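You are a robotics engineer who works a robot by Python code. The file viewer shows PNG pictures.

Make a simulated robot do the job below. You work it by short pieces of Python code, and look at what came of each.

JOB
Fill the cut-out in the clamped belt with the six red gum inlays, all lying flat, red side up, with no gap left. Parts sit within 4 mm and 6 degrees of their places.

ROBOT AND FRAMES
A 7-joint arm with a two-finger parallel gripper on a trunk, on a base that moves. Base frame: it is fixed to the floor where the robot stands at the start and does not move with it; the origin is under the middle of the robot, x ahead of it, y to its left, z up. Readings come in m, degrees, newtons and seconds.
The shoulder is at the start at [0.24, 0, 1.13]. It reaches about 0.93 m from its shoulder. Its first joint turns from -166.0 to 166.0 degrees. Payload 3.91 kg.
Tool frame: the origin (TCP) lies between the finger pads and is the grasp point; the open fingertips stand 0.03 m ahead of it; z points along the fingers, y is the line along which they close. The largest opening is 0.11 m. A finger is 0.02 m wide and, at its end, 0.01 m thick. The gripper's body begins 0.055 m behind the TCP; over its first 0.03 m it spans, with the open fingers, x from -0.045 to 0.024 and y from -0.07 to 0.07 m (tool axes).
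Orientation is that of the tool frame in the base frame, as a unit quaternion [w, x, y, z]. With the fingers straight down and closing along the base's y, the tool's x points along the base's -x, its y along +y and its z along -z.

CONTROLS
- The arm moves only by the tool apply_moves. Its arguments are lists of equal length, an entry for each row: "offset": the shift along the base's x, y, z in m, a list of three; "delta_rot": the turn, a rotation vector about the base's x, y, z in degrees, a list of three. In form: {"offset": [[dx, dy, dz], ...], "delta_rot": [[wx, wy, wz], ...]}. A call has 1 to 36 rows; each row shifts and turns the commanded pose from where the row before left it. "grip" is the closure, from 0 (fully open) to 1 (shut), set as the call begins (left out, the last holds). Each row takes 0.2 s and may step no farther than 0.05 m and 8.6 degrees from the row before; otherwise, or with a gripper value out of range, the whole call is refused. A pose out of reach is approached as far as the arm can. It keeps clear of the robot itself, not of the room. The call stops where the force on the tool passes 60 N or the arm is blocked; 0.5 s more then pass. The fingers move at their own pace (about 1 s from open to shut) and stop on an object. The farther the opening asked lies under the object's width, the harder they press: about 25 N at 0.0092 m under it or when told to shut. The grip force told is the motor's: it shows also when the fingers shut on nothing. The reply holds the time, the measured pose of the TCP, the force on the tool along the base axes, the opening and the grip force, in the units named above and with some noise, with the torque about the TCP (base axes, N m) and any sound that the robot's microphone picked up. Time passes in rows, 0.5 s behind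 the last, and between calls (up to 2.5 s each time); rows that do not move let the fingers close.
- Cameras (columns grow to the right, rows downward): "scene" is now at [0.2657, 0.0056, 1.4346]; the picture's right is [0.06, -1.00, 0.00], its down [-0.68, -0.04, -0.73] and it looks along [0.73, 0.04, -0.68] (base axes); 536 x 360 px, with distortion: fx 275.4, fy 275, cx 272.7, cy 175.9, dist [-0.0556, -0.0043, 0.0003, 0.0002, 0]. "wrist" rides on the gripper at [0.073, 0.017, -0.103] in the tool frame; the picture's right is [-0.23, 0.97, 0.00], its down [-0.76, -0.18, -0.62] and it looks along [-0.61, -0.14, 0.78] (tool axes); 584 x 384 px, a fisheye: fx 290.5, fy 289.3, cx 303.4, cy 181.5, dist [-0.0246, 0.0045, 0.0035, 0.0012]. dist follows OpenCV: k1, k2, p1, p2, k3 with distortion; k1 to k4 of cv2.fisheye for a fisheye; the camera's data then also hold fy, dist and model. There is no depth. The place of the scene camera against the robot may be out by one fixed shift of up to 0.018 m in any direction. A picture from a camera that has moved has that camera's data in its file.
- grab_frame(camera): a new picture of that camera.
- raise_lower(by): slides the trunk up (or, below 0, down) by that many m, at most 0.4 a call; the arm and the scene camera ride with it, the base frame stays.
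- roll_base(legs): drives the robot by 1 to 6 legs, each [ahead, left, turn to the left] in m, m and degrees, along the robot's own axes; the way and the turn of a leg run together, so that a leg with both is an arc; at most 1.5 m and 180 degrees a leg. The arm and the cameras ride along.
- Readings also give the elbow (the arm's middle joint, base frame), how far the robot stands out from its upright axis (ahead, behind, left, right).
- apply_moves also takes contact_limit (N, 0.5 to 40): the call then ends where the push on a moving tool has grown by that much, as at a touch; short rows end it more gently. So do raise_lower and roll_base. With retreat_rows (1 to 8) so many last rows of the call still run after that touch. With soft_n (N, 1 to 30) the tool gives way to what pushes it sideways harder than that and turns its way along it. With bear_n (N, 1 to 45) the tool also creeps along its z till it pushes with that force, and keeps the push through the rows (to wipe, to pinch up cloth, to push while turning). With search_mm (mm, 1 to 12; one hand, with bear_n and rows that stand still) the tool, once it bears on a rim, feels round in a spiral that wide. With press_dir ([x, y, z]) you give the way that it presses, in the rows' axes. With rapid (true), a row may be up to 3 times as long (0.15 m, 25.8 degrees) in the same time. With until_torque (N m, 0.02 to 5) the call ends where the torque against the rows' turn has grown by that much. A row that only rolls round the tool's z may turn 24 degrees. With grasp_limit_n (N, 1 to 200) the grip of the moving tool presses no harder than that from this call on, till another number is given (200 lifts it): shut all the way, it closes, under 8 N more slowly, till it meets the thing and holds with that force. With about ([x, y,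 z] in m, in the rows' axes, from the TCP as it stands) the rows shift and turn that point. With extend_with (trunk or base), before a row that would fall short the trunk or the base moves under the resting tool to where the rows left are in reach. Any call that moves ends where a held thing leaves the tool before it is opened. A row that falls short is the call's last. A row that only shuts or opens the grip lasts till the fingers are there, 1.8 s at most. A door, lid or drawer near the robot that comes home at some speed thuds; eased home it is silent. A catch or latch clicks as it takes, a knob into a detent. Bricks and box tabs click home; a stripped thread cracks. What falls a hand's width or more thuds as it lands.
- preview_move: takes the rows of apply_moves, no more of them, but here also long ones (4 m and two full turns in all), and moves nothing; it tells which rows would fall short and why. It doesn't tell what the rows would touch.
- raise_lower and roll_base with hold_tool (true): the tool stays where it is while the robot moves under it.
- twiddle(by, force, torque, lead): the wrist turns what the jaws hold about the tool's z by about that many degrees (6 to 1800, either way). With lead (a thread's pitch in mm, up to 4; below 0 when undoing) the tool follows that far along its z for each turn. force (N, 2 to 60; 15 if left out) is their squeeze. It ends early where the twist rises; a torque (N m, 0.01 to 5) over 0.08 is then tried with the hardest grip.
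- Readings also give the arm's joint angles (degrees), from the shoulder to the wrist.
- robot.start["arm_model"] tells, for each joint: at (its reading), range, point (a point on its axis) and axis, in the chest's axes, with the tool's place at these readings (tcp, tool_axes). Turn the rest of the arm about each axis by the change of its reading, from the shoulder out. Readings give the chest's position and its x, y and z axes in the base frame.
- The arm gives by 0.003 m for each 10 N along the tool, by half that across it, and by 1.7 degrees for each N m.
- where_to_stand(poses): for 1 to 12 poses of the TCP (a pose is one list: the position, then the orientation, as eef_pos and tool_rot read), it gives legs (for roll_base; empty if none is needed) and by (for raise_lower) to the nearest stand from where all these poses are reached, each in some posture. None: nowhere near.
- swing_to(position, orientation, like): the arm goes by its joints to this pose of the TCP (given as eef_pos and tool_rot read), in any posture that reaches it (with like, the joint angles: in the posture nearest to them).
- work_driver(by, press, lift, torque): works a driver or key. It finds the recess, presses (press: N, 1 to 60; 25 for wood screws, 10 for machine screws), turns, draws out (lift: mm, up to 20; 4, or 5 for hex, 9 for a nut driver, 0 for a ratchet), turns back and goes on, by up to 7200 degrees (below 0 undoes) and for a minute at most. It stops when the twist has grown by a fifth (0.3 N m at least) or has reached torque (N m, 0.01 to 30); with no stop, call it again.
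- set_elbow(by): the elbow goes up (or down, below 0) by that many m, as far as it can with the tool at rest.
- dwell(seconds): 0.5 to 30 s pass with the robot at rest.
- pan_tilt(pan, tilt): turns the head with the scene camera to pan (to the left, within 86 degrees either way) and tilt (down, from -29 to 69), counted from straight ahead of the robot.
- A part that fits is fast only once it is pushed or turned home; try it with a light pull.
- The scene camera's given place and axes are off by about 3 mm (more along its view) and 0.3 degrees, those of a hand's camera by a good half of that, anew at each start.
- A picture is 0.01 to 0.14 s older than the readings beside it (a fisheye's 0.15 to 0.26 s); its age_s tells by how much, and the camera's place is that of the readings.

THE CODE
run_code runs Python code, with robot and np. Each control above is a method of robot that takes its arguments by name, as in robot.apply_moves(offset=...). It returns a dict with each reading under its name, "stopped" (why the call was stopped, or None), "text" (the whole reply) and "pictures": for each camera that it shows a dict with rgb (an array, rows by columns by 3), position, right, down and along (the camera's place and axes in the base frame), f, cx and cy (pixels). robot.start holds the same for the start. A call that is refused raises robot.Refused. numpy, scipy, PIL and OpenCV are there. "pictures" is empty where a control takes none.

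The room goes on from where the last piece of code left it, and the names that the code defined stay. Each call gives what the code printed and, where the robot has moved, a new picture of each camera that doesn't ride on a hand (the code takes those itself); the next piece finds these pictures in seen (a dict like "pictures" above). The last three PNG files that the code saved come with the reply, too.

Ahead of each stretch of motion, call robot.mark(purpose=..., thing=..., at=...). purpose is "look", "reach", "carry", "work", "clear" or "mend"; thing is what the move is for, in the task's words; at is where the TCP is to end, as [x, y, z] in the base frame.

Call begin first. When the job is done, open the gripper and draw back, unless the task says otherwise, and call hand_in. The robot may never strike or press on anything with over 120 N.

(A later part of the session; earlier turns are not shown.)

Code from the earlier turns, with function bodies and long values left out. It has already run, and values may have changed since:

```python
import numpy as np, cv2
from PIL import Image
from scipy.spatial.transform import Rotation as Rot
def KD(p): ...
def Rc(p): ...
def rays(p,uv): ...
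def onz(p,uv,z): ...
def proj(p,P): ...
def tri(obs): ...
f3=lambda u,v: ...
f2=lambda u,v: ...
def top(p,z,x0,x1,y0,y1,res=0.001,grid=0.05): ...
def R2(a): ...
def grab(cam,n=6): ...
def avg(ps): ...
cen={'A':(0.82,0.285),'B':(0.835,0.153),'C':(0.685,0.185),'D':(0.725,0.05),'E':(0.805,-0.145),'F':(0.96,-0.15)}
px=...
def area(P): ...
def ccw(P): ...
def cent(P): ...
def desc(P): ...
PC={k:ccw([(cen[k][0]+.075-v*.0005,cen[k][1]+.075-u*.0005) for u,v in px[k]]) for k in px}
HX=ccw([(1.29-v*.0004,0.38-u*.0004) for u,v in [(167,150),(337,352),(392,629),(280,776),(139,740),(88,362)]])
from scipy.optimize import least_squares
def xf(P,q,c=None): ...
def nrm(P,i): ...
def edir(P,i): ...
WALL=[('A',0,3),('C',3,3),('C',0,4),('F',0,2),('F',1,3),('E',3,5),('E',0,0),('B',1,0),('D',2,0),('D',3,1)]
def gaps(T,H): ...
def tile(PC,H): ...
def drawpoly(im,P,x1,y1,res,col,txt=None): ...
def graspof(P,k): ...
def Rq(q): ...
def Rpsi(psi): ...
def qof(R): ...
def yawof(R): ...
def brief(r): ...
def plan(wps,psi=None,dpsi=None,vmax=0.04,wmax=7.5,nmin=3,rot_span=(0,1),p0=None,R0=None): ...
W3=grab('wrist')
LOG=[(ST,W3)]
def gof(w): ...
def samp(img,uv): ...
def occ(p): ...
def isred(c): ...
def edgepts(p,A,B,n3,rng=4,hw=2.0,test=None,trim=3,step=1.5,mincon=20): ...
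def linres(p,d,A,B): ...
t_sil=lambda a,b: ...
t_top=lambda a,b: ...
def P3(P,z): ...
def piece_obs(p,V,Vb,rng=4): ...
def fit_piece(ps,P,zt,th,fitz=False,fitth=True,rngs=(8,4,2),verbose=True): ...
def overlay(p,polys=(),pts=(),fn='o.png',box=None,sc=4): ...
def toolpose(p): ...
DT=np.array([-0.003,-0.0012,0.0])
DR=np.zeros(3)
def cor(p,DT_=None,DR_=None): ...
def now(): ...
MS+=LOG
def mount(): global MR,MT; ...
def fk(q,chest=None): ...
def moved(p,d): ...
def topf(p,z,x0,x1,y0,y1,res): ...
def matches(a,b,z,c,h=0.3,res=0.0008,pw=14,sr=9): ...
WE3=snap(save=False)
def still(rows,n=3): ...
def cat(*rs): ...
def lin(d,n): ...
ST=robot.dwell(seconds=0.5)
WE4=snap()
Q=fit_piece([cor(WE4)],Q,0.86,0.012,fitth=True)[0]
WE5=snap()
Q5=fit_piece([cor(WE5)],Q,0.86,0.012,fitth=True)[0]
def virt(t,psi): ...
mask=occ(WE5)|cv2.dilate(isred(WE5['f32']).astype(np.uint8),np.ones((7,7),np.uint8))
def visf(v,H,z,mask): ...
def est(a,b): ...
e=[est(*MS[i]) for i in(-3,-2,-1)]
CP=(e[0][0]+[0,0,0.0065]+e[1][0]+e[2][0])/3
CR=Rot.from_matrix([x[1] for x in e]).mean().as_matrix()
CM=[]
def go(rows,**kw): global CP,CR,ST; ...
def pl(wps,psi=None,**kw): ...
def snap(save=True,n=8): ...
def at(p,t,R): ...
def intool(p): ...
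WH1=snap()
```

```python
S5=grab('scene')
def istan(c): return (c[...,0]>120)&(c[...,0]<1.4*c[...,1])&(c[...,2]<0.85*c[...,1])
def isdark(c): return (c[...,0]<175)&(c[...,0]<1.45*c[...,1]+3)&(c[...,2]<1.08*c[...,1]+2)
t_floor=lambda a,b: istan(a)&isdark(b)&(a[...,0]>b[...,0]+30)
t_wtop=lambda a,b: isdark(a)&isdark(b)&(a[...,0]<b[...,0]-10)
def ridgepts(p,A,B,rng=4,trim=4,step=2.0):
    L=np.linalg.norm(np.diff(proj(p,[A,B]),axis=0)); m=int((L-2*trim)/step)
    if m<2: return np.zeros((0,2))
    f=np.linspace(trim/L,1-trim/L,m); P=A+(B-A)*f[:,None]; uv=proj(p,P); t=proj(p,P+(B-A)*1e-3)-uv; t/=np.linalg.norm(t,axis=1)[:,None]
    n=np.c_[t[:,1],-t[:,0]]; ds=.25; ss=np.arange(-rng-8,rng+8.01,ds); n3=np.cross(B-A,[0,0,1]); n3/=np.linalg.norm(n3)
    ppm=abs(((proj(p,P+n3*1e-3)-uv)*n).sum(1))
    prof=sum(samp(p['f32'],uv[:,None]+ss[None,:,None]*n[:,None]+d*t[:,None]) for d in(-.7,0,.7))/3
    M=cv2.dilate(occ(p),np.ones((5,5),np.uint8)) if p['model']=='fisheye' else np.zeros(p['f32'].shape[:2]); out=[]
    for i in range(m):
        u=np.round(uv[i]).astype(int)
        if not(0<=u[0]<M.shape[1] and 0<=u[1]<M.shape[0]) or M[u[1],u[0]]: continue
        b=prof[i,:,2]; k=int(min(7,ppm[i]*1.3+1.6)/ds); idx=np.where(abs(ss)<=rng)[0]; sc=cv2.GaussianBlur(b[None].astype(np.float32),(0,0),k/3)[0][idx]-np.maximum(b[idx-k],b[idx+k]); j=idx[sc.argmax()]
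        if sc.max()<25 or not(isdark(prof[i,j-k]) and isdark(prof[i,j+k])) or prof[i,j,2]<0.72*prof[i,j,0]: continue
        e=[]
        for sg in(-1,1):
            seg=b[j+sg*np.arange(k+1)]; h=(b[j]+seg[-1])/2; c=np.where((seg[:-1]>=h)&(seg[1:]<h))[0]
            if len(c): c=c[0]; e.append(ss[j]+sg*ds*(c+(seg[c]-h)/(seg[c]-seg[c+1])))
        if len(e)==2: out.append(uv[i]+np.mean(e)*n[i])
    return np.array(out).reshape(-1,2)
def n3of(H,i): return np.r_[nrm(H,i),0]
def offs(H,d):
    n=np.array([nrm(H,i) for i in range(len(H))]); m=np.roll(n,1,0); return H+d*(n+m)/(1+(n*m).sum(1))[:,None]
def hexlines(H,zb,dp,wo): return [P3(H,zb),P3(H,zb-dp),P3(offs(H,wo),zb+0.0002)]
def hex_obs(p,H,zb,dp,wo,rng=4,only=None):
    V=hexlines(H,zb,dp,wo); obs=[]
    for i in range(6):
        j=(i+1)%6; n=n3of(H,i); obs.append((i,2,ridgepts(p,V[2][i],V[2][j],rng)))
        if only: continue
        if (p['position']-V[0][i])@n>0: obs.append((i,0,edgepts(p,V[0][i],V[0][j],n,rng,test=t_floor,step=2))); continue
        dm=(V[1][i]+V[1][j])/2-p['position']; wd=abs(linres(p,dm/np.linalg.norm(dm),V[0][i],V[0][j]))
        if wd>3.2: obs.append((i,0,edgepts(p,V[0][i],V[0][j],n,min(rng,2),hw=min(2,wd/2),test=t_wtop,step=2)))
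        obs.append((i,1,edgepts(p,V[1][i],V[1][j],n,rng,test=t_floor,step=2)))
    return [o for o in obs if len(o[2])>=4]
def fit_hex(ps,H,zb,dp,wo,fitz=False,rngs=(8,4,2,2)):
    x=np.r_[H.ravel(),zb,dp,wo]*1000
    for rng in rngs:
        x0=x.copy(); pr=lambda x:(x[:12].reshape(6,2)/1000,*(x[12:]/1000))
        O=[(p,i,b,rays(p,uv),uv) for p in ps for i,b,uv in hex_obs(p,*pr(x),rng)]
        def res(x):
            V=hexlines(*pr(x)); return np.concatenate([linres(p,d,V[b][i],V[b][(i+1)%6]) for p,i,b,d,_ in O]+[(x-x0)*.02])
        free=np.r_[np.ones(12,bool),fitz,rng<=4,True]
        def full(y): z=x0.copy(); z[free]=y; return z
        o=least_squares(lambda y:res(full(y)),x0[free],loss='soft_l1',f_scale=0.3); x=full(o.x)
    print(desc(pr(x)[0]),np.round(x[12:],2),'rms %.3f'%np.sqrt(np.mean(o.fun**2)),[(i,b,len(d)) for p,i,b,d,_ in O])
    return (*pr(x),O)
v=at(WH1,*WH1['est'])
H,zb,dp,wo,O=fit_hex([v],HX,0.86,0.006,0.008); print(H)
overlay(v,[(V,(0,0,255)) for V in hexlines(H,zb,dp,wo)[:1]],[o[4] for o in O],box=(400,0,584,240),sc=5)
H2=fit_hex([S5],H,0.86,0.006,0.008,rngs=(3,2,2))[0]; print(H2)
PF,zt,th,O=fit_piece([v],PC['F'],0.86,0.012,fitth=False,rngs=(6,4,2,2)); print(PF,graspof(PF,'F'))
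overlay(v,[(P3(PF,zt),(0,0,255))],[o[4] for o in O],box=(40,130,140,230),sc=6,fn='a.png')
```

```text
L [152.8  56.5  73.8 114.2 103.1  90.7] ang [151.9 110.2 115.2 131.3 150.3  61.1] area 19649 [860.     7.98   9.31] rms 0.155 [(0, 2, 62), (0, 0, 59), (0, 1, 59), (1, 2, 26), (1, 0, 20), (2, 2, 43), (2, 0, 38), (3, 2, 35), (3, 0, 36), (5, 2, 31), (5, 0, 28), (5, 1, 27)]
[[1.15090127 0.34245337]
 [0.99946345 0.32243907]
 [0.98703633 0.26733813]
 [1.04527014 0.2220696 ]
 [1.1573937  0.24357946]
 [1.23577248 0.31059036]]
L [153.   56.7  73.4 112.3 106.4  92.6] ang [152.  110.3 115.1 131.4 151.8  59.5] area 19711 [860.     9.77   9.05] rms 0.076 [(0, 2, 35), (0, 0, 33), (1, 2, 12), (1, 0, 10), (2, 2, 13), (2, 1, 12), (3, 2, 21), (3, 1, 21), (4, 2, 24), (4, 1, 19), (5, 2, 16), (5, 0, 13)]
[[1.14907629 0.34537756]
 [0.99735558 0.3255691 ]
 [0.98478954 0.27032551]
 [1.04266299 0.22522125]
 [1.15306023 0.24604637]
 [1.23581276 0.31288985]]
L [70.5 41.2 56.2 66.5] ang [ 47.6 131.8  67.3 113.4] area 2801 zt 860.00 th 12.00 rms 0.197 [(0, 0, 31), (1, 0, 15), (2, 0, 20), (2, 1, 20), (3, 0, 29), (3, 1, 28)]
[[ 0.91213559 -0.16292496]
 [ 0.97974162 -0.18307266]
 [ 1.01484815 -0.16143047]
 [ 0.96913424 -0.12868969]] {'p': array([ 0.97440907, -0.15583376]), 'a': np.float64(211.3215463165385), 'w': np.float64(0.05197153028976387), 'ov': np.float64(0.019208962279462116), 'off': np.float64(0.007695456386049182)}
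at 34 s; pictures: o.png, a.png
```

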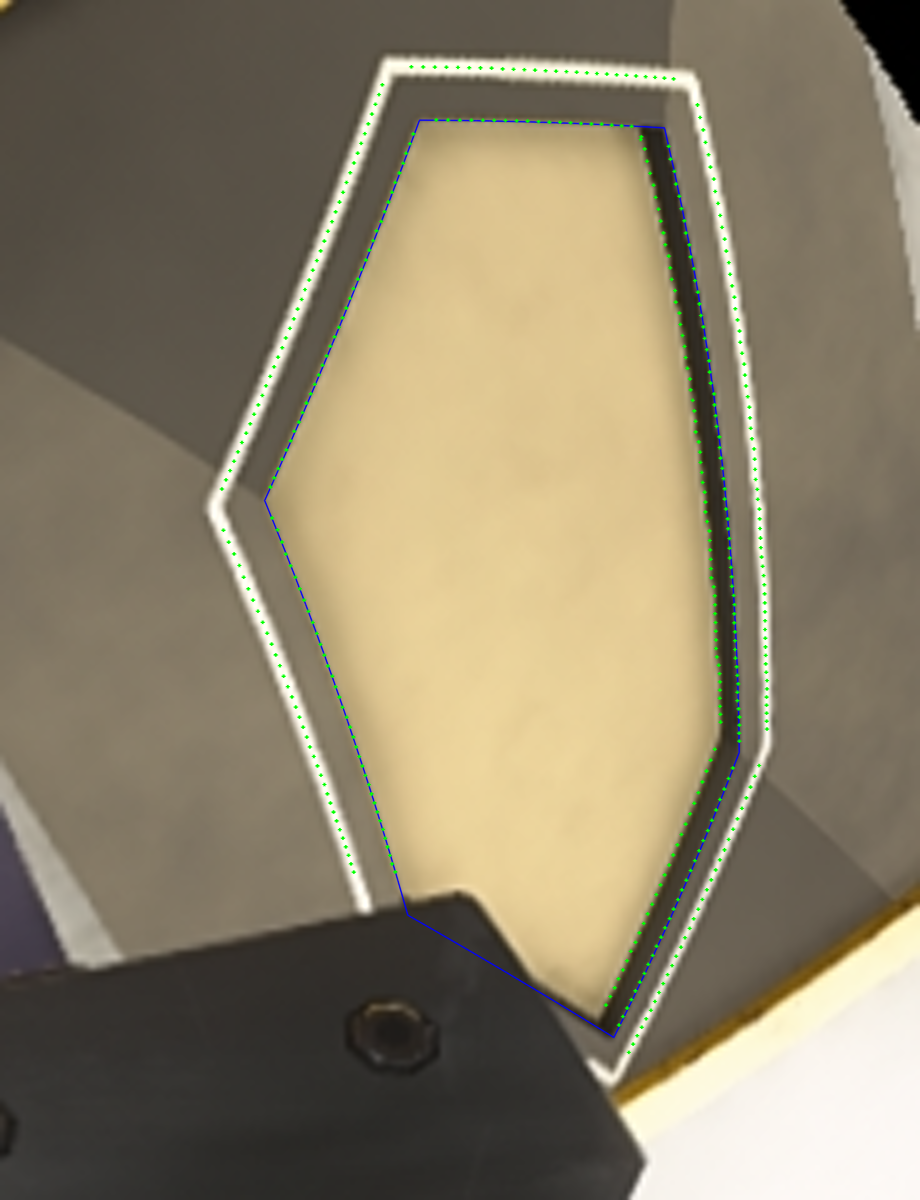

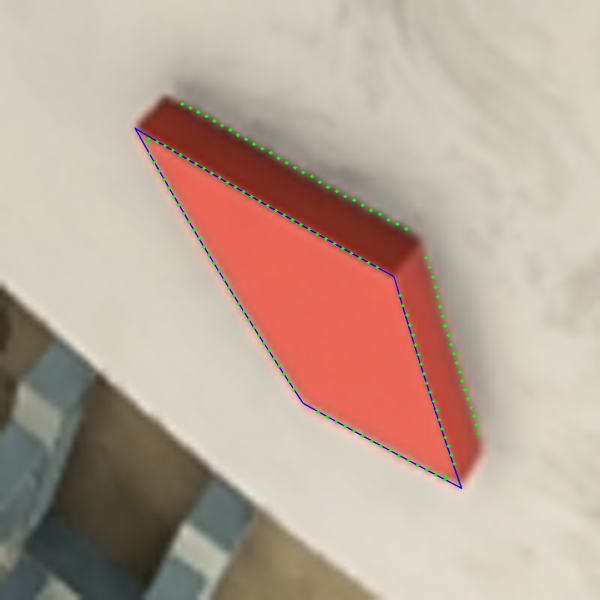

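```python
PC['F']=PF; PC['E']=Q
W3c=at(W3,*est(*LOG[0]))
PC['A']=ccw([(cen['A'][0]+.075-v_*.0005,cen['A'][1]+.075-u*.0005) for u,v_ in px['A']])
PS={}
for k in 'ABCD':
    PS[k]=fit_piece([S5],PC[k],0.86,0.012,fitth=False,rngs=(3,2,2,2))[0]
    if k!='D': PC[k]=fit_piece([W3c],PS[k]+[0.002,-0.004],0.86,0.012,fitth=False,rngs=(3,2,2,2))[0]
PC['D']=offs(PS['D'],-0.0007)+[0.002,-0.004]
PC['E']=fit_piece([cor(WE3)],Q,0.86,0.012,fitth=False)[0]
# take the far tip wall from the scene view
d=(H-H2)[:4].mean(0); H[4]=H[3]+(H[4]-H[3])*112.3/114.2; H[5]=H[0]+(H[5]-H[0])*92.4/90.7; HX=H.copy()
TG,o=tile(PC,HX); print(o.x[-2:],np.round(o.fun,1))
for k in TG: h=graspof(TG[k],k); print(k,np.round(h['p'],4),round(h['a'],2))
def local(P,k):
    g=graspof(P,k); return (P-g['p'])@R2(np.radians(g['a']))
def fit_inhand(w,L,flip,x0=None,tilt=True):
    """pose of piece (local shape L) in the tool frame: x,y,yaw,ztop,rx,ry"""
    p=intool(w); F=np.diag([-1,1,-1.]) if flip else np.diag([1,-1,-1.])
    def VV(x):
        R=Rot.from_rotvec([x[4],x[5],x[2]],degrees=True).as_matrix()@F; t=np.array([x[0],x[1],x[3]])/1000
        return P3(L,0)@R.T+t,P3(L,-0.012)@R.T+t
    x=np.array([0,0,0,26.,0,0]) if x0 is None else x0.copy()
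    for rng in (8,4,2,2):
        O=[(i,b,rays(p,uv),uv) for i,b,uv in piece_obs(p,*VV(x),rng)]
        def res(x):
            V=VV(x); return np.concatenate([linres(p,d,V[b][i],V[b][(i+1)%4]) for i,b,d,_ in O]+[x[4:]*(0.3 if tilt else 30)])
        o=least_squares(res,x,loss='soft_l1',f_scale=0.3); x=o.x
    print('inhand',np.round(x,2),'rms %.3f'%np.sqrt(np.mean(o.fun**2)),[(i,b,len(d)) for i,b,d,_ in O]); return x,VV(x),O
LE=local(PC['E'],'E')
for ww in (WE3,WE4,WE5,WH1): fit_inhand(ww,LE,True)
```

```text
L [28.1 55.7 71.4 57. ] ang [111.5 113.7  67.8  66.9] area 2588 zt 860.00 th 12.00 rms 0.033 [(0, 0, 4), (1, 0, 15), (2, 1, 17), (3, 1, 14)]
L [29.5 55.9 70.7 50.7] ang [124.7 101.4  67.9  65.9] area 2446 zt 860.00 th 12.00 rms 0.323 [(0, 1, 7), (1, 0, 17), (2, 0, 22), (3, 1, 15)]
L [52.4 61.3 53.  67. ] ang [ 62.1 120.9  66.2 110.7] area 3036 zt 860.00 th 12.00 rms 0.266 [(0, 0, 9), (1, 0, 13), (2, 0, 8), (3, 1, 15)]
L [55.5 55.7 52.2 67.1] ang [ 56.3 126.1  65.9 111.7] area 2877 zt 860.00 th 12.00 rms 0.555 [(0, 1, 13), (1, 0, 13), (2, 0, 13), (3, 1, 16)]
L [101.9 103.8  55.4  35.7] ang [152.5  29.5 111.9  66.1] area 3504 zt 860.00 th 12.00 rms 0.064 [(0, 1, 31), (1, 0, 30), (2, 0, 12), (3, 1, 6)]
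L [102.1 102.6  54.8  34.1] ang [151.8  29.4 111.8  67. ] area 3434 zt 860.00 th 12.00 rms 0.082 [(0, 1, 34), (1, 0, 32), (2, 0, 16), (3, 1, 7)]
L [89.  52.1 47.7 56. ] ang [ 67.2  67.7 116.4 108.6] area 3411 zt 860.00 th 12.00 rms 0.041 [(0, 0, 14), (1, 0, 9), (2, 1, 5), (3, 1, 12)]
L [39.2 53.6 90.1 89.6] ang [152.   58.3 119.4  30.3] area 2929 zt 860.00 th 12.00 rms 0.082 [(0, 0, 41), (1, 0, 62), (1, 1, 57), (2, 0, 57), (3, 0, 53)]
[0.00106549 0.00277223] [ 3.  -2.6 -0.5 -0.3  0.1  0.2 -0.2  0.4  0.1  0.1 -0.7  0.5 -0.5 -0.1
  0.6 -0.   0.7 -0.5 -0.1 -0.  -0.2  0.3 -0.4  0.5 -1.6  1.4  0.6 -0.7
 -0.8  0.2  0.   0.1  1.  -0.5]
A [1.0989 0.2588] 185.3
B [1.0941 0.3099] 8.14
C [1.1434 0.2672] 190.44
D [1.027  0.3004] 8.05
E [1.1464 0.3184] 9.35
F [1.0506 0.2507] 190.53
inhand [-0.66  1.65  0.6  38.31  0.26  0.04] rms 0.082 [(0, 0, 41), (1, 0, 62), (1, 1, 57), (2, 0, 57), (3, 0, 53)]
inhand [ 0.08  0.85 -0.06 19.68  0.    0.2 ] rms 0.117 [(0, 0, 46), (1, 0, 69), (1, 1, 64), (2, 0, 44), (3, 0, 39)]
inhand [-1.320e+00  3.100e-01 -5.200e-01  2.569e+01 -2.000e-02  1.300e-01] rms 0.107 [(0, 0, 28), (1, 0, 64), (1, 1, 61), (2, 0, 34), (3, 0, 43)]
inhand [-1.44  0.29 -0.59 25.74  0.15  0.47] rms 0.240 [(0, 0, 24), (1, 0, 37), (1, 1, 61), (2, 0, 34), (3, 0, 42)]
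at 34 s; pictures: none, as the robot has not moved
```

```python
def rigid2(A,B):
    a,b=A.mean(0),B.mean(0); M=(A-a).T@(B-b); an=np.arctan2(M[0,1]-M[1,0],M[0,0]+M[1,1]); return an,b-R2(an)@a
def tool_for(V,T):
    A=(V@Rpsi(0).T)[:,:2]; an,t=rigid2(A,T); return t,np.degrees(an)%360
xE,VE,_=fit_inhand(WH1,LE,True)
t,psi=tool_for(VE[1],TG['E']); print(t,psi)
t=t-0.002*nrm(HX,0)
go(still(pl([[t[0]-0.03,t[1]-0.04,0.955],[*t,0.908]],psi,vmax=0.035),3))
WH2=snap()
```

```text
inhand [-1.44  0.29 -0.59 25.74  0.15  0.47] rms 0.240 [(0, 0, 24), (1, 0, 37), (1, 1, 61), (2, 0, 34), (3, 0, 42)]
[1.14512128 0.31789613] 188.757089533191
t 36.9 pos [1.1466, 0.3171, 0.9069] yaw 188.60 tilt [-0.11 -0.01] F [0.1, 0.4, -0.9] T [0.01, -0.02, -0.01] w 0.0444 gf 11.9 
   q [-100.2, 94.4, 95.0, 142.3, 91.2, 83.4, 55.3] elbow [1.2717, 0.6561, 1.1537] chest z 1.1289 stopped None
   cmd [1145.38  315.91  908.  ] est-cmd [ 1.68  1.21 -1.18] fk-cmd [ 1.24  1.45 -1.39] yaw 188.76 / 188.66 tilt [-0.08 -0.03]
at 37 s; pictures: scene, w0.png
```

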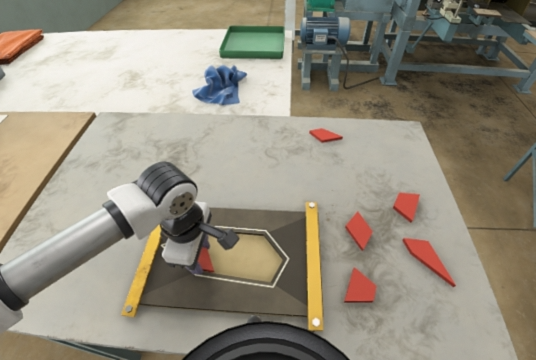

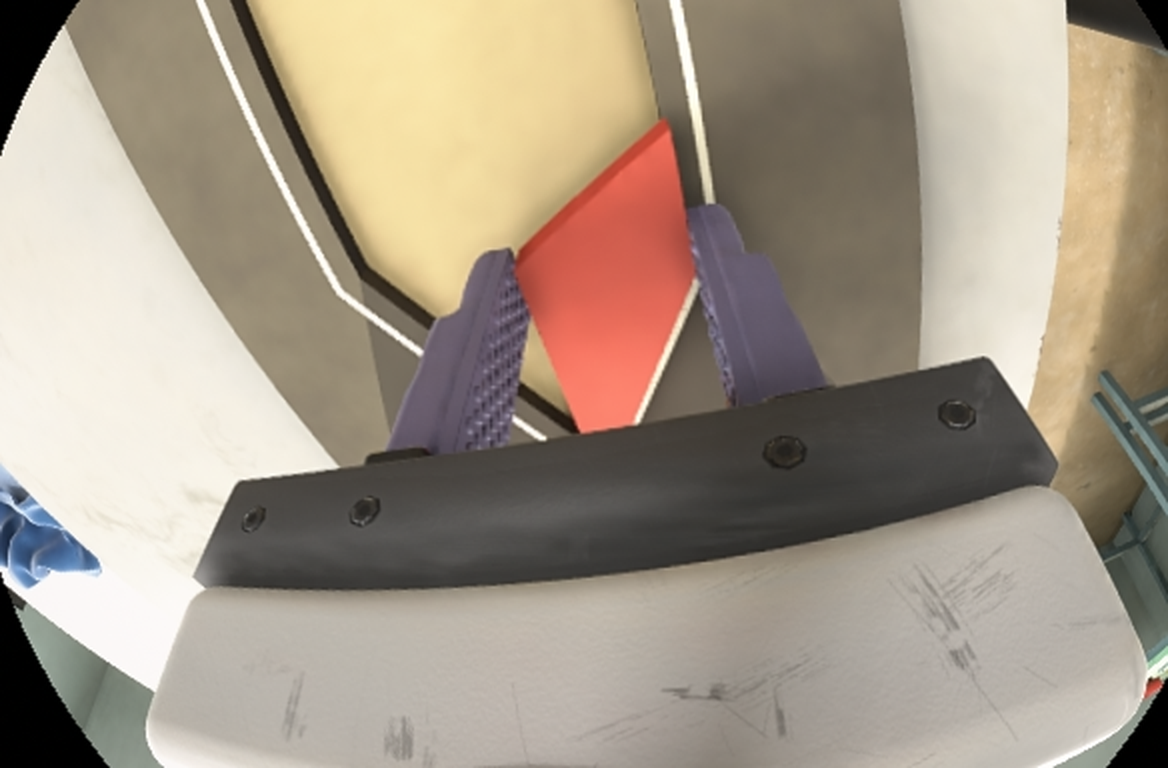

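```python
ZB,DP,WO=0.86,0.008,0.0093
def posed(w,d=None):
    d=w.get('d',np.zeros(6)) if d is None else d
    if w['model']!='fisheye': return moved(w,np.r_[d[:3]/1000,np.radians(d[3:])])
    return at(w,*tp(w,d))
def tp(w,d=None):
    d=w.get('d',np.zeros(6)) if d is None else d
    return w['est'][0]+d[:3]/1000,Rot.from_rotvec(d[3:],degrees=True).as_matrix()@w['est'][1]
def ba_hex(ws,rngs=(6,3,2),freeH=True):
    global HX,ZB,DP,WO
    for rng in rngs:
        x0=np.r_[HX.ravel()*1000,ZB*1000,DP*1000,WO*1000,np.concatenate([w.get('d',np.zeros(6)) for w in ws])]
        O=[]
        for w in ws:
            p=posed(w); O.append([(i,b,rays(p,uv)@Rc(p),uv) for i,b,uv in hex_obs(p,HX,ZB,DP,WO,rng if w['model']=='fisheye' else 2,only=w['model']!='fisheye')])
        pr=lambda x:(x[:12].reshape(6,2)/1000,*(x[12:15]/1000))
        def res(x):
            V=hexlines(*pr(x)); out=[]
            for n,w in enumerate(ws):
                d=x[15+6*n:21+6*n]; p=posed(w,d); R=Rc(p)
                out+=[linres(p,c@R.T,V[b][i],V[b][(i+1)%6])/0.5 for i,b,c,_ in O[n]]
                out.append(d/np.array([.8,.8,.6,.1,.1,.12] if w['model']=='fisheye' else [8,8,8,.3,.3,.3]))
            return np.concatenate(out)
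        o=least_squares(res,x0,loss='soft_l1',f_scale=1.5); x=o.x; HX,ZB,DP,WO=pr(x)
        for n,w in enumerate(ws): w['d']=x[15+6*n:21+6*n]; w['O']=O[n]
    print(desc(HX),np.round(x[12:15],2))
    V=hexlines(HX,ZB,DP,WO)
    for w in ws:
        p=posed(w); print(np.round(w['d'],2),[(i,b,len(c),round(float(np.median(linres(p,c@Rc(p).T,V[b][i],V[b][(i+1)%6]))),2)) for i,b,c,_ in w['O']])
S5['d']=np.array([2,-3,0,0,0,0.])
ba_hex([WH1,WH2,S5])
def gapw(B,k):
    return [(w,np.round([-(B[(i+j)%4,:2]-HX[w])@nrm(HX,w)*1000 for j in(0,1)],2)) for kk,i,w in WALL if kk==k]
xE,VE,_=fit_inhand(WH2,LE,True,xE)
t,R=tp(WH2); B=VE[1]@R.T+t; print(gapw(B,'E'),(B[:,2]-ZB)*1000)
overlay(posed(WH2),[(V,(0,0,255)) for V in hexlines(HX,ZB,DP,WO)[:1]]+[(P3(B[:,:2],ZB),(255,255,0))],[o[3] for o in WH2['O']],box=(80,0,440,240))
```

```text
L [150.1  55.4  72.5 110.4 103.7  90.9] ang [151.9 110.3 115.1 131.3 151.8  59.7] area 18980 [864.12   7.77   9.27]
[ 0.14 -0.04  0.35 -0.   -0.03  0.03] [(0, 2, 62, 0.04), (0, 0, 59, -0.05), (0, 1, 59, 0.0), (1, 2, 26, -0.08), (1, 0, 20, 0.14), (2, 2, 43, -0.16), (2, 0, 38, 0.19), (3, 2, 35, -0.04), (3, 0, 37, 0.06), (5, 2, 31, 0.09), (5, 0, 28, -0.11), (5, 1, 28, -0.0)]
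[-0.15  0.1  -0.32  0.04 -0.02 -0.05] [(0, 2, 46, 0.03), (0, 1, 27, -0.04), (3, 2, 75, 0.05), (3, 0, 73, -0.05), (3, 1, 69, -0.0), (4, 2, 23, -0.01), (4, 0, 32, -0.01), (4, 1, 35, 0.03)]
[ 1.52 -8.   -3.62 -0.05  0.02  0.02] [(0, 2, 34, 0.0), (1, 2, 12, 0.01), (2, 2, 13, -0.03), (3, 2, 21, 0.06), (4, 2, 24, -0.02), (5, 2, 16, 0.03)]
inhand [-1.370e+00  2.600e-01 -5.600e-01  2.571e+01  1.300e-01 -1.000e-02] rms 0.166 [(0, 0, 23), (1, 0, 66), (1, 1, 61), (2, 0, 36), (3, 0, 43)]
[(5, array([-3.9 , -3.07])), (0, array([-1.47, -1.16]))] [4.62555179 4.65280457 4.7129061  4.64399017]
at 37 s; pictures: o.png
```

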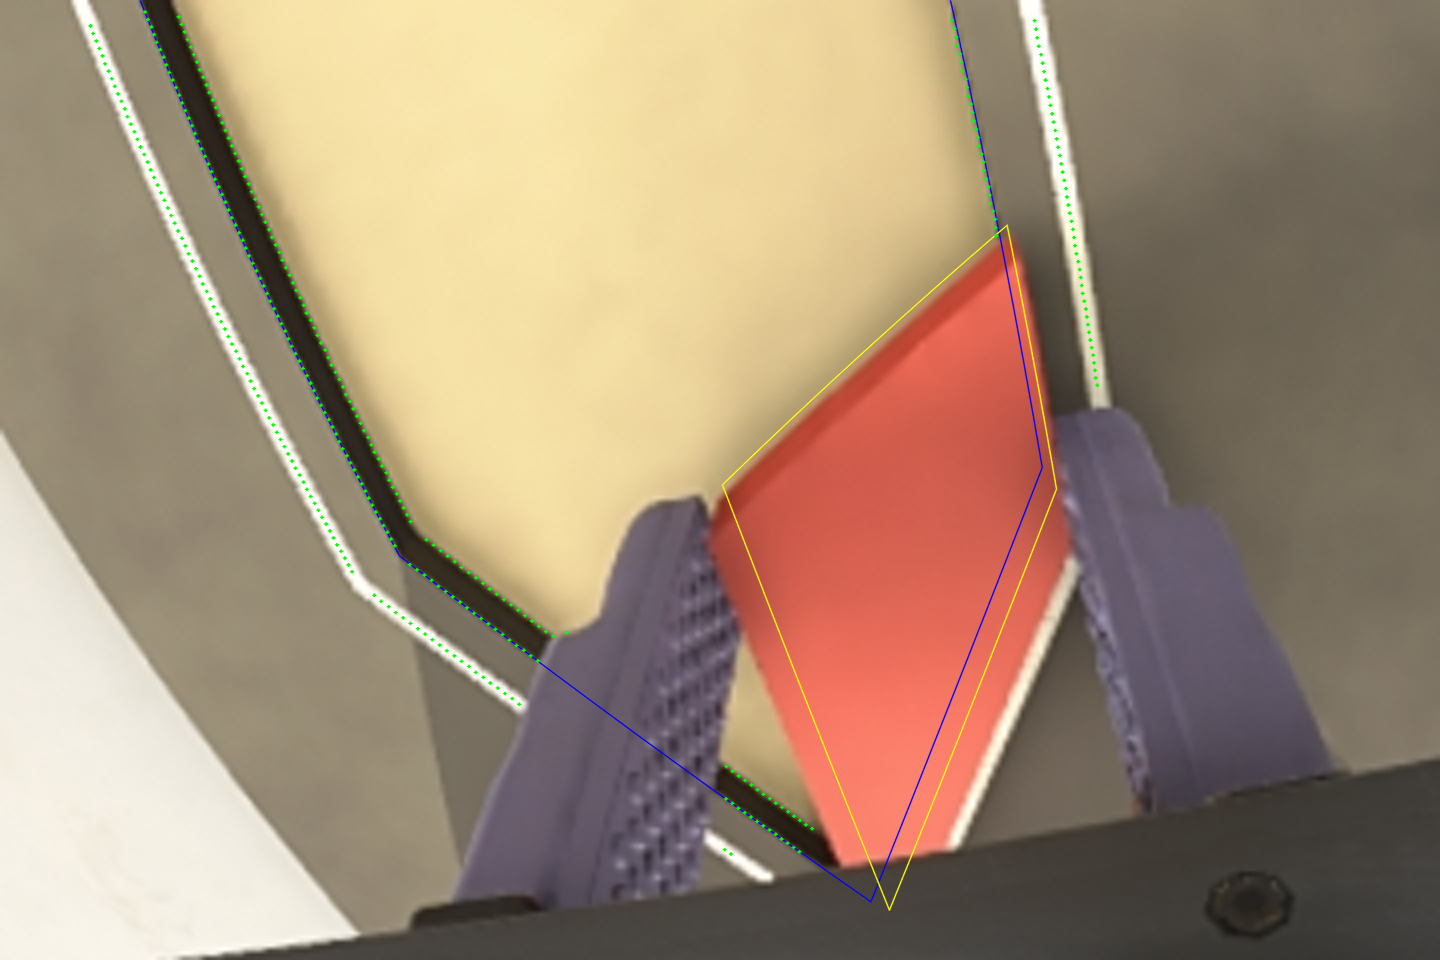

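```python
def target(k,L,gw,T0,nb={},gp=0.0015):
    """pose with gap gw to the walls and gp to the neighbours nb already laid"""
    an,t=rigid2(L,T0)
    def T(x): return L@R2(x[2]).T+x[:2]
    def res(x):
        P=T(x); r=[-(P[(i+j)%4]-HX[w])@nrm(HX,w)-gw for kk,i,w in WALL if kk==k for j in(0,1)]
        return np.array(r)*1000
    o=least_squares(res,np.r_[t,an]); print('gaps',np.round(o.fun+gw*1000,2)); return T(o.x)
TE=target('E',LE,0.0008,TG['E'])
def delta_to(w,V,T):
    t,R=tp(w); tn,psi=tool_for(V,T); B=(V@R.T+t)[:,:2]; an,sh=rigid2(B,T); d=R2(an)@t[:2]+sh-t[:2]
    print('shift',np.round(d*1000,2),'turn %.2f'%np.degrees(an)); return d,np.degrees(an)
d,an=delta_to(WH2,VE[1],TE)
def rel(d,an,n): return dict(offset=[[float(v)/n for v in d]]*n,delta_rot=[[0,0,float(an)/n]]*n)
robot.mark(purpose='carry',thing='red gum inlay',at=[float(CP[0]+d[0]),float(CP[1]+d[1]),0.896])
go(still(cat(rel([*d,-0.0015],an,2),rel([0,0,-0.009],0,5)),2),contact_limit=4)
WH3=snap()
ba_hex([WH1,WH2,WH3,S5])
def report(w,k,L,flip,x0):
    x,V,_=fit_inhand(w,L,flip,x0); t,R=tp(w); B=V[1]@R.T+t; print(gapw(B,k),'bottom over belt',np.round((B[:,2]-ZB)*1000,2),'tips over belt %.2f'%((t[2]-0.03-ZB)*1000)); return x,V,B
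xE,VE,B=report(WH3,'E',LE,True,xE)
```

```text
gaps [0.79 0.81 0.82 0.78]
shift [-3.81 -2.76] turn -0.52
t 38.9 pos [1.1415, 0.3129, 0.8966] yaw 188.15 tilt [-0.11 -0.01] F [-0.5, -0.1, 0.2] T [-0.02, 0.02, 0.04] w 0.0444 gf 12.2 
   q [-99.0, 93.8, 96.9, 142.3, 93.1, 82.7, 54.5] elbow [1.275, 0.6487, 1.1481] chest z 1.1289 stopped None
   cmd [1141.57  313.15  897.5 ] est-cmd [ 0.75 -0.61 -0.83] fk-cmd [ 0.52  0.81 -1.25] yaw 188.24 / 188.16 tilt [-0.08 -0.06]
L [150.1  55.3  72.4 109.8 103.9  90.3] ang [151.9 110.3 115.  131.2 151.8  59.7] area 18910 [864.49   7.75   9.29]
[ 0.53 -0.3   0.44 -0.   -0.07  0.02] [(0, 2, 62, 0.03), (0, 0, 59, -0.04), (0, 1, 59, 0.02), (1, 2, 26, -0.09), (1, 0, 20, 0.17), (2, 2, 43, -0.17), (2, 0, 38, 0.21), (3, 2, 35, -0.06), (3, 0, 37, 0.08), (5, 2, 30, 0.07), (5, 0, 28, -0.11), (5, 1, 28, -0.0)]
[-0.28 -0.41 -0.14  0.02 -0.02 -0.04] [(0, 2, 46, 0.03), (0, 1, 27, -0.08), (3, 2, 76, 0.02), (3, 0, 73, -0.04), (3, 1, 69, 0.01), (4, 2, 23, -0.02), (4, 0, 32, 0.01), (4, 1, 34, 0.03)]
[-0.23  0.96 -0.24  0.04 -0.02 -0.05] [(0, 2, 46, 0.01), (0, 1, 27, -0.02), (3, 2, 85, 0.03), (3, 0, 82, -0.03), (3, 1, 78, -0.01), (4, 2, 18, -0.0), (4, 0, 20, 0.03), (4, 1, 25, -0.03), (5, 2, 15, 0.02)]
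[ 2.14 -8.64 -3.94 -0.07  0.06  0.07] [(0, 2, 34, 0.01), (1, 2, 12, 0.02), (2, 2, 13, -0.02), (3, 2, 21, 0.04), (4, 2, 24, -0.0), (5, 2, 16, 0.01)]
inhand [-1.15  0.27 -0.75 25.06 -0.55  0.23] rms 0.130 [(0, 0, 23), (1, 0, 66), (1, 1, 62), (2, 0, 34), (3, 0, 42)]
[(5, array([1.44, 1.81])), (0, array([0.95, 1.05]))] bottom over belt [-4.94 -4.74 -5.3  -5.74] tips over belt 1.94
at 39 s; pictures: scene, w0.png
```

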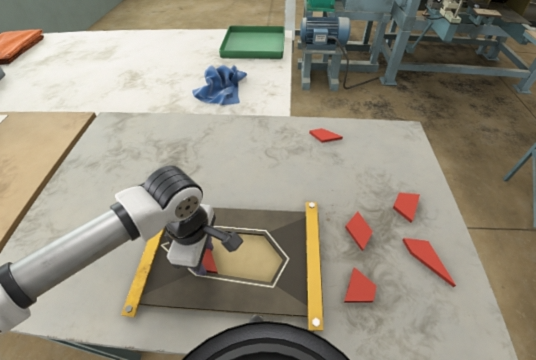

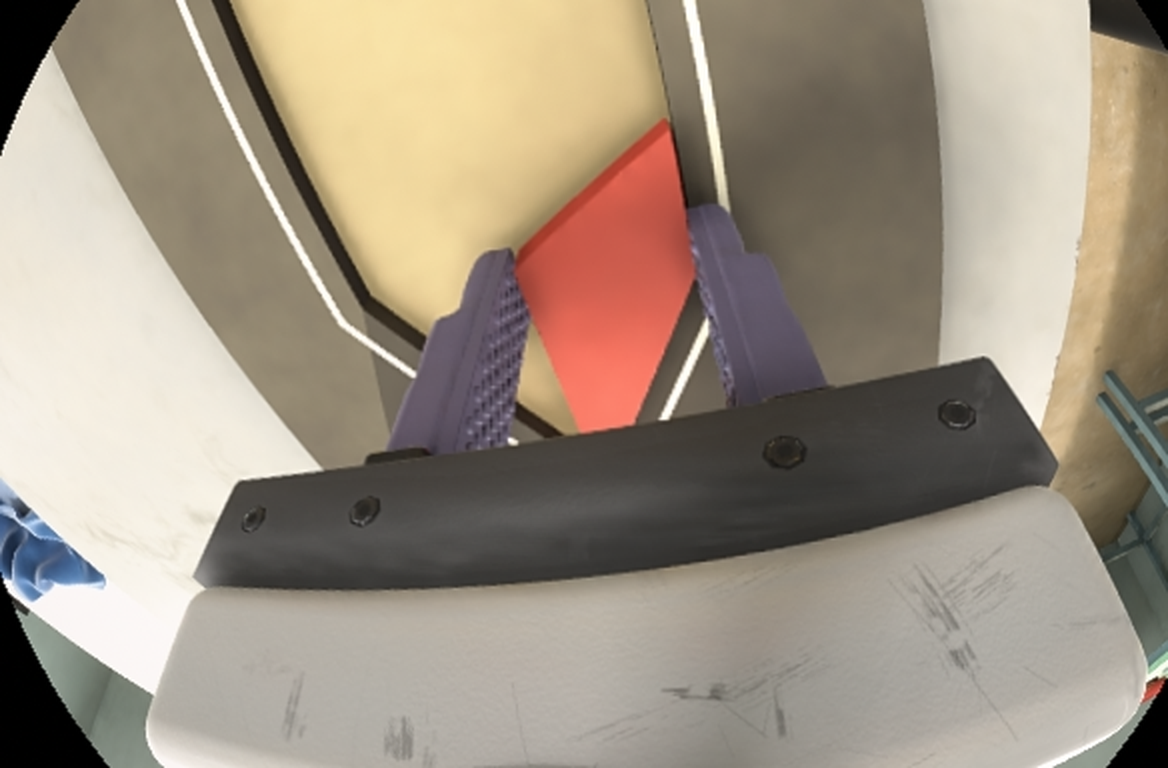

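```python
xE,VE,_=fit_inhand(WH2,LE,True,xE)
TE=target('E',LE,0.0005,TG['E']); d,an=delta_to(WH3,VE[1],TE)
go(still(rel([*d,-0.0012],an,2),2),contact_limit=4)
WH4=snap(save=False)
robot.mark(purpose='clear',thing='red gum inlay',at=[float(CP[0]),float(CP[1]),0.93])
go(lin([0,0,0],3),grip=gof(0.056))
WH5=snap()
ba_hex([WH1,WH2,WH3,WH4,WH5,S5],rngs=(3,2))
report(WH4,'E',LE,True,xE); x_,V_,B=report(WH5,'E',LE,True,xE)
```

```text
inhand [-1.370e+00  2.600e-01 -5.600e-01  2.571e+01  1.200e-01 -1.000e-02] rms 0.166 [(0, 0, 23), (1, 0, 66), (1, 1, 61), (2, 0, 36), (3, 0, 43)]
gaps [0.49 0.51 0.52 0.48]
shift [1.52 0.8 ] turn -0.03
t 39.9 pos [1.1433, 0.3142, 0.8961] yaw 188.15 tilt [-0.01  0.11] F [0.3, -0.2, 0.9] T [0.04, -0.01, 0.01] w 0.0446 gf 11.9 
   q [-99.1, 93.8, 97.1, 142.2, 93.2, 82.7, 54.6] elbow [1.275, 0.6487, 1.1481] chest z 1.1289 stopped None
   cmd [1143.09  313.96  896.3 ] est-cmd [ 0.42  0.06 -0.94] fk-cmd [ 0.04  0.76 -1.05] yaw 188.21 / 188.22 tilt [-0.01  0.09]
t 41.1 pos [1.1431, 0.3147, 0.8959] yaw 188.15 tilt [-0.02  0.34] F [0.1, 0.7, 2.7] T [0.11, 0.01, 0.01] w 0.0566 gf 0.9 
   q [-99.0, 93.8, 97.1, 142.1, 93.1, 82.8, 54.6] elbow [1.275, 0.6487, 1.1481] chest z 1.1289 stopped None
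   cmd [1143.09  313.96  896.3 ] est-cmd [-0.11  0.43 -0.72] fk-cmd [ 0.17  0.79 -1.01] yaw 188.21 / 188.23 tilt [-0.07  0.26]
L [150.3  55.4  72.5 109.9 104.   90.2] ang [151.9 110.3 115.  131.2 151.8  59.7] area 18934 [864.21   7.76   9.32]
[ 0.59 -0.39  0.38 -0.01 -0.08  0.03] [(0, 2, 62, 0.03), (0, 0, 59, -0.03), (0, 1, 59, 0.02), (1, 2, 26, -0.1), (1, 0, 20, 0.18), (2, 2, 43, -0.18), (2, 0, 38, 0.22), (3, 2, 35, -0.07), (3, 0, 37, 0.09), (5, 2, 30, 0.06), (5, 0, 28, -0.11), (5, 1, 28, -0.0)]
[-0.17 -0.3  -0.31  0.02 -0.01 -0.01] [(0, 2, 46, 0.02), (0, 1, 27, -0.07), (3, 2, 75, 0.01), (3, 0, 73, -0.03), (3, 1, 69, 0.02), (4, 2, 22, -0.02), (4, 0, 32, 0.01), (4, 1, 34, 0.03)]
[-0.12  1.08 -0.41  0.04 -0.02 -0.01] [(0, 2, 46, 0.02), (0, 1, 27, -0.07), (3, 2, 85, 0.01), (3, 0, 82, -0.02), (3, 1, 78, -0.0), (4, 2, 18, -0.01), (4, 0, 20, 0.04), (4, 1, 25, -0.02), (5, 2, 15, -0.0)]
[-0.35 -0.14  0.4  -0.02  0.   -0.03] [(0, 2, 46, 0.01), (0, 1, 28, -0.07), (3, 2, 85, 0.01), (3, 0, 82, -0.02), (3, 1, 77, 0.0), (4, 2, 19, -0.02), (4, 0, 21, 0.01), (4, 1, 27, -0.0), (5, 2, 17, 0.03)]
[ 0.07  0.07 -0.04  0.01 -0.05 -0.07] [(0, 2, 45, 0.02), (0, 1, 27, -0.07), (3, 2, 85, 0.01), (3, 0, 82, -0.02), (3, 1, 78, -0.02), (4, 2, 13, -0.0), (4, 0, 22, 0.03), (4, 1, 29, 0.0), (5, 2, 25, 0.02)]
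[ 2.22 -8.4  -3.71 -0.07  0.07  0.09] [(0, 2, 35, 0.01), (1, 2, 12, 0.02), (2, 2, 13, -0.02), (3, 2, 21, 0.03), (4, 2, 24, 0.0), (5, 2, 16, 0.01)]
inhand [-1.15  0.26 -0.76 25.06 -0.6   0.22] rms 0.132 [(0, 0, 23), (1, 0, 66), (1, 1, 62), (2, 0, 34), (3, 0, 42)]
[(5, array([0.75, 1.23])), (0, array([0.73, 0.88]))] bottom over belt [-5.26 -5.11 -5.76 -6.07] tips over belt 1.55
inhand [-1.24 -0.45 -0.62 27.4   0.03 -0.2 ] rms 0.127 [(0, 0, 44), (1, 0, 65), (1, 1, 61), (2, 0, 48), (3, 0, 44)]
[(5, array([1.03, 1.24])), (0, array([0.87, 0.9 ]))] bottom over belt [-7.95 -8.1  -8.18 -7.82] tips over belt 1.33
at 41 s; pictures: scene, w0.png
```

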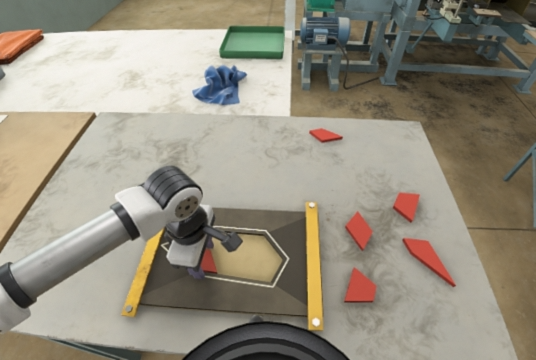

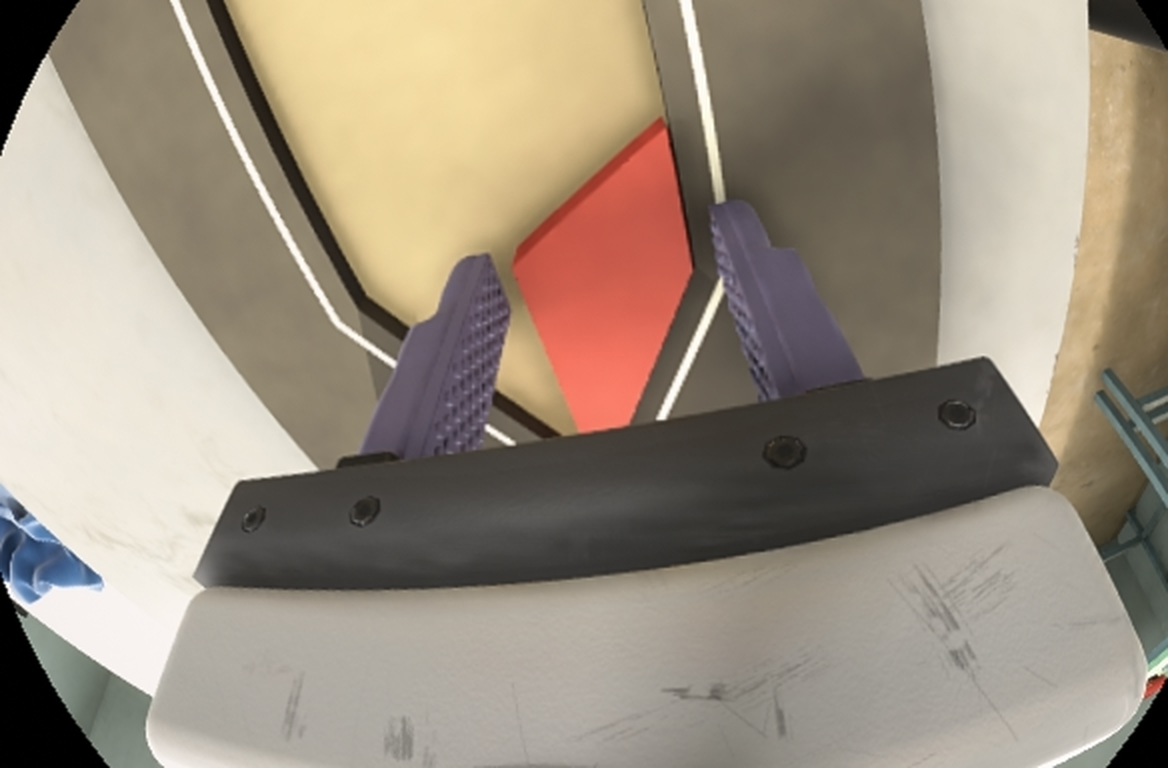

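```python
LAID={'E':B[:,:2].copy()}; LS={'E':LE}; TIP=0.0317; HV=[WH1,WH2,WH3,WH5,S5]
g=graspof(PC['F'],'F')
robot.mark(purpose='reach',thing='red gum inlay',at=[*map(float,g['p']),0.887])
go(still(cat(rel([0,0,0.008],0,1),plan([CP+[0,0,0.07],CP+[-0.02,-0.06,0.08],[*g['p'],0.97],[*g['p'],0.903]],g['a'],p0=CP+[0,0,0.008],R0=CR,rot_span=(0.05,0.9))),3),grip=gof(0.076))
WF1=snap()
P,zt,th,O=fit_piece([posed(WF1)],PC['F'],0.86,0.012); print(graspof(P,'F'))
```

```text
t 45.4 pos [0.9746, -0.1558, 0.9025] yaw 210.96 tilt [0.11 0.03] F [0.4, -0.1, 0.1] T [0.01, -0.04, 0.02] w 0.0756 gf 0.0 
   q [-11.8, 91.1, 97.2, 48.9, 84.6, 85.3, 38.0] elbow [1.0709, 0.1935, 1.1301] chest z 1.1289 stopped None
   cmd [ 974.41 -155.83  903.  ] est-cmd [ 0.97 -0.63 -1.72] fk-cmd [ 1.51  0.37 -2.76] yaw 211.32 / 211.02 tilt [ 0.15 -0.04]
L [71.8 41.2 56.8 67.2] ang [ 47.5 131.3  67.9 113.3] area 2864 zt 860.00 th 11.96 rms 0.089 [(0, 1, 78), (1, 0, 36), (2, 0, 56), (3, 0, 76)]
{'p': array([ 0.97486375, -0.15409693]), 'a': np.float64(211.33595543938785), 'w': np.float64(0.052773318238380384), 'ov': np.float64(0.0193187170555168), 'off': np.float64(0.007953529569518558)}
at 45 s; pictures: scene, w0.png
```

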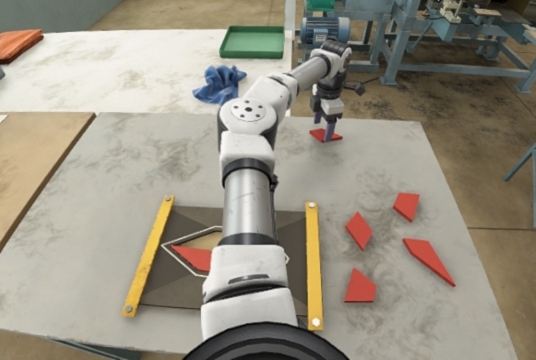

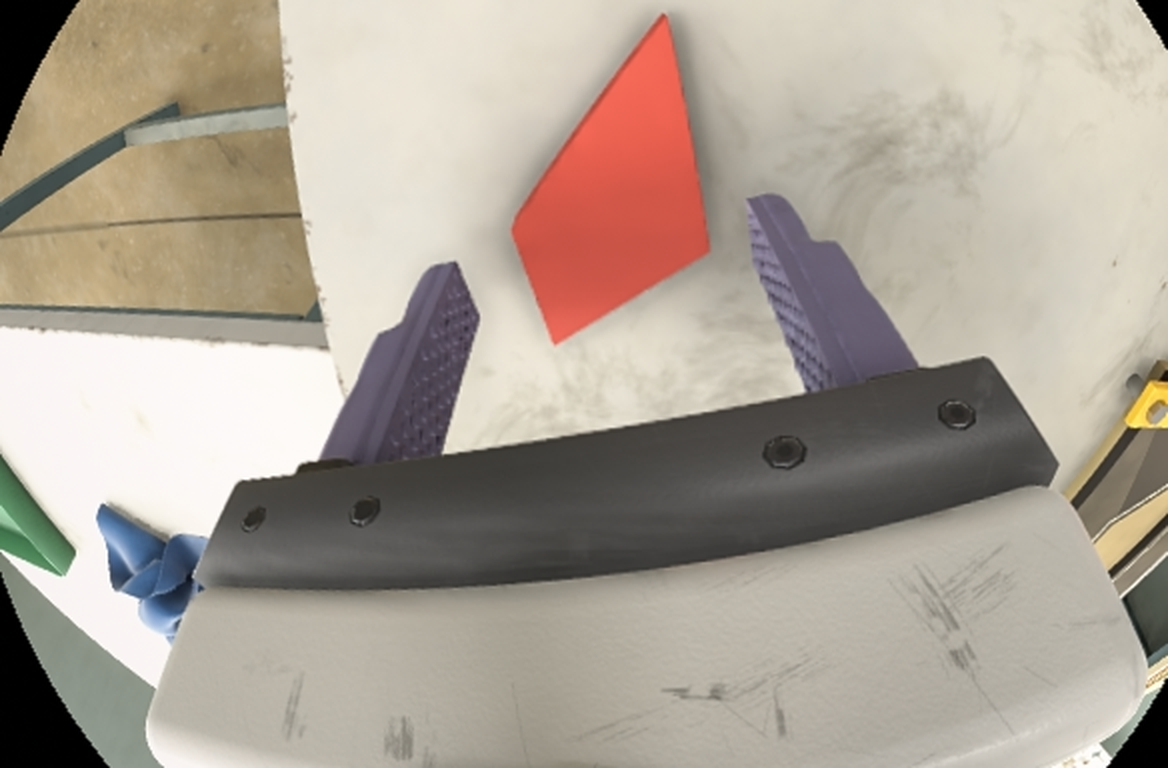

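```python
PC['F']=P
def grasp(w,k,flip,top=0.0271):
    g=graspof(PC[k],k); t,R=tp(w); an=((g['a']-(180 if flip else 0))-yawof(R)+180)%360-180
    d=np.r_[g['p']-t[:2],0.86+top-t[2]]; print('to grasp',np.round(d*1000,1),round(an,2))
    go(still(cat(rel([d[0]*.8,d[1]*.8,d[2]*.4],an*.8,1),rel([d[0]*.2,d[1]*.2,d[2]*.4],an*.2,1),rel([0,0,d[2]*.2],0,1)),2))
    w2=snap(save=False)
    go(lin([0,0,0],3),grip=1.0,grasp_limit_n=12)
    return w2,snap()
WF2,WF3=grasp(WF1,'F',False)
LS['F']=local(PC['F'],'F')
fit_inhand(WF1,LS['F'],False,np.array([0,0,0,41.,0,0]));fit_inhand(WF2,LS['F'],False); xF,VF,_=fit_inhand(WF3,LS['F'],False)
for ww in (WF1,WF2,WF3): print(ww['est'][0])
```

```text
to grasp [ -0.5   2.4 -14.2] 0.31
t 46.5 pos [0.9735, -0.1544, 0.8874] yaw 211.58 tilt [ 0.03 -0.11] F [-0.3, -0.1, 0.7] T [0.02, 0.0, -0.02] w 0.0756 gf 0.2 
   q [-12.1, 90.1, 97.7, 49.9, 85.1, 84.1, 36.8] elbow [1.0739, 0.1918, 1.1241] chest z 1.1289 stopped None
   cmd [ 973.89 -153.47  888.82] est-cmd [-0.06 -0.77 -1.99] fk-cmd [-0.67  0.34 -2.54] yaw 211.64 / 211.55 tilt [ 0.13 -0.15]
t 48.9 pos [0.9735, -0.1544, 0.8875] yaw 211.58 tilt [ 0.03 -0.11] F [0.1, 0.4, 0.6] T [-0.02, -0.04, 0.01] w 0.0517 gf 12.4 
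   q [-12.1, 90.1, 97.7, 49.9, 85.1, 84.1, 36.9] elbow [1.0739, 0.1918, 1.1241] chest z 1.1289 stopped None
   cmd [ 973.89 -153.47  888.82] est-cmd [-0.04 -0.81 -1.9 ] fk-cmd [-0.57  0.34 -2.54] yaw 211.64 / 211.51 tilt [ 0.12 -0.15]
inhand [-0.7   2.38 -0.31 41.28 -0.11  0.09] rms 0.091 [(0, 1, 78), (1, 0, 36), (2, 0, 56), (3, 0, 76)]
inhand [-0.83 -0.6   0.17 27.37 -0.08  0.3 ] rms 0.093 [(0, 1, 85), (1, 0, 38), (2, 0, 60), (3, 0, 82)]
inhand [-0.75  0.21  0.24 27.63 -0.11  0.06] rms 0.180 [(0, 1, 85), (1, 0, 27), (2, 0, 60), (3, 0, 57)]
[ 0.97538287 -0.15645913  0.90127686]
[ 0.97382552 -0.15424617  0.88683437]
[ 0.97384909 -0.15427918  0.88692769]
at 49 s; pictures: scene, w0.png
```

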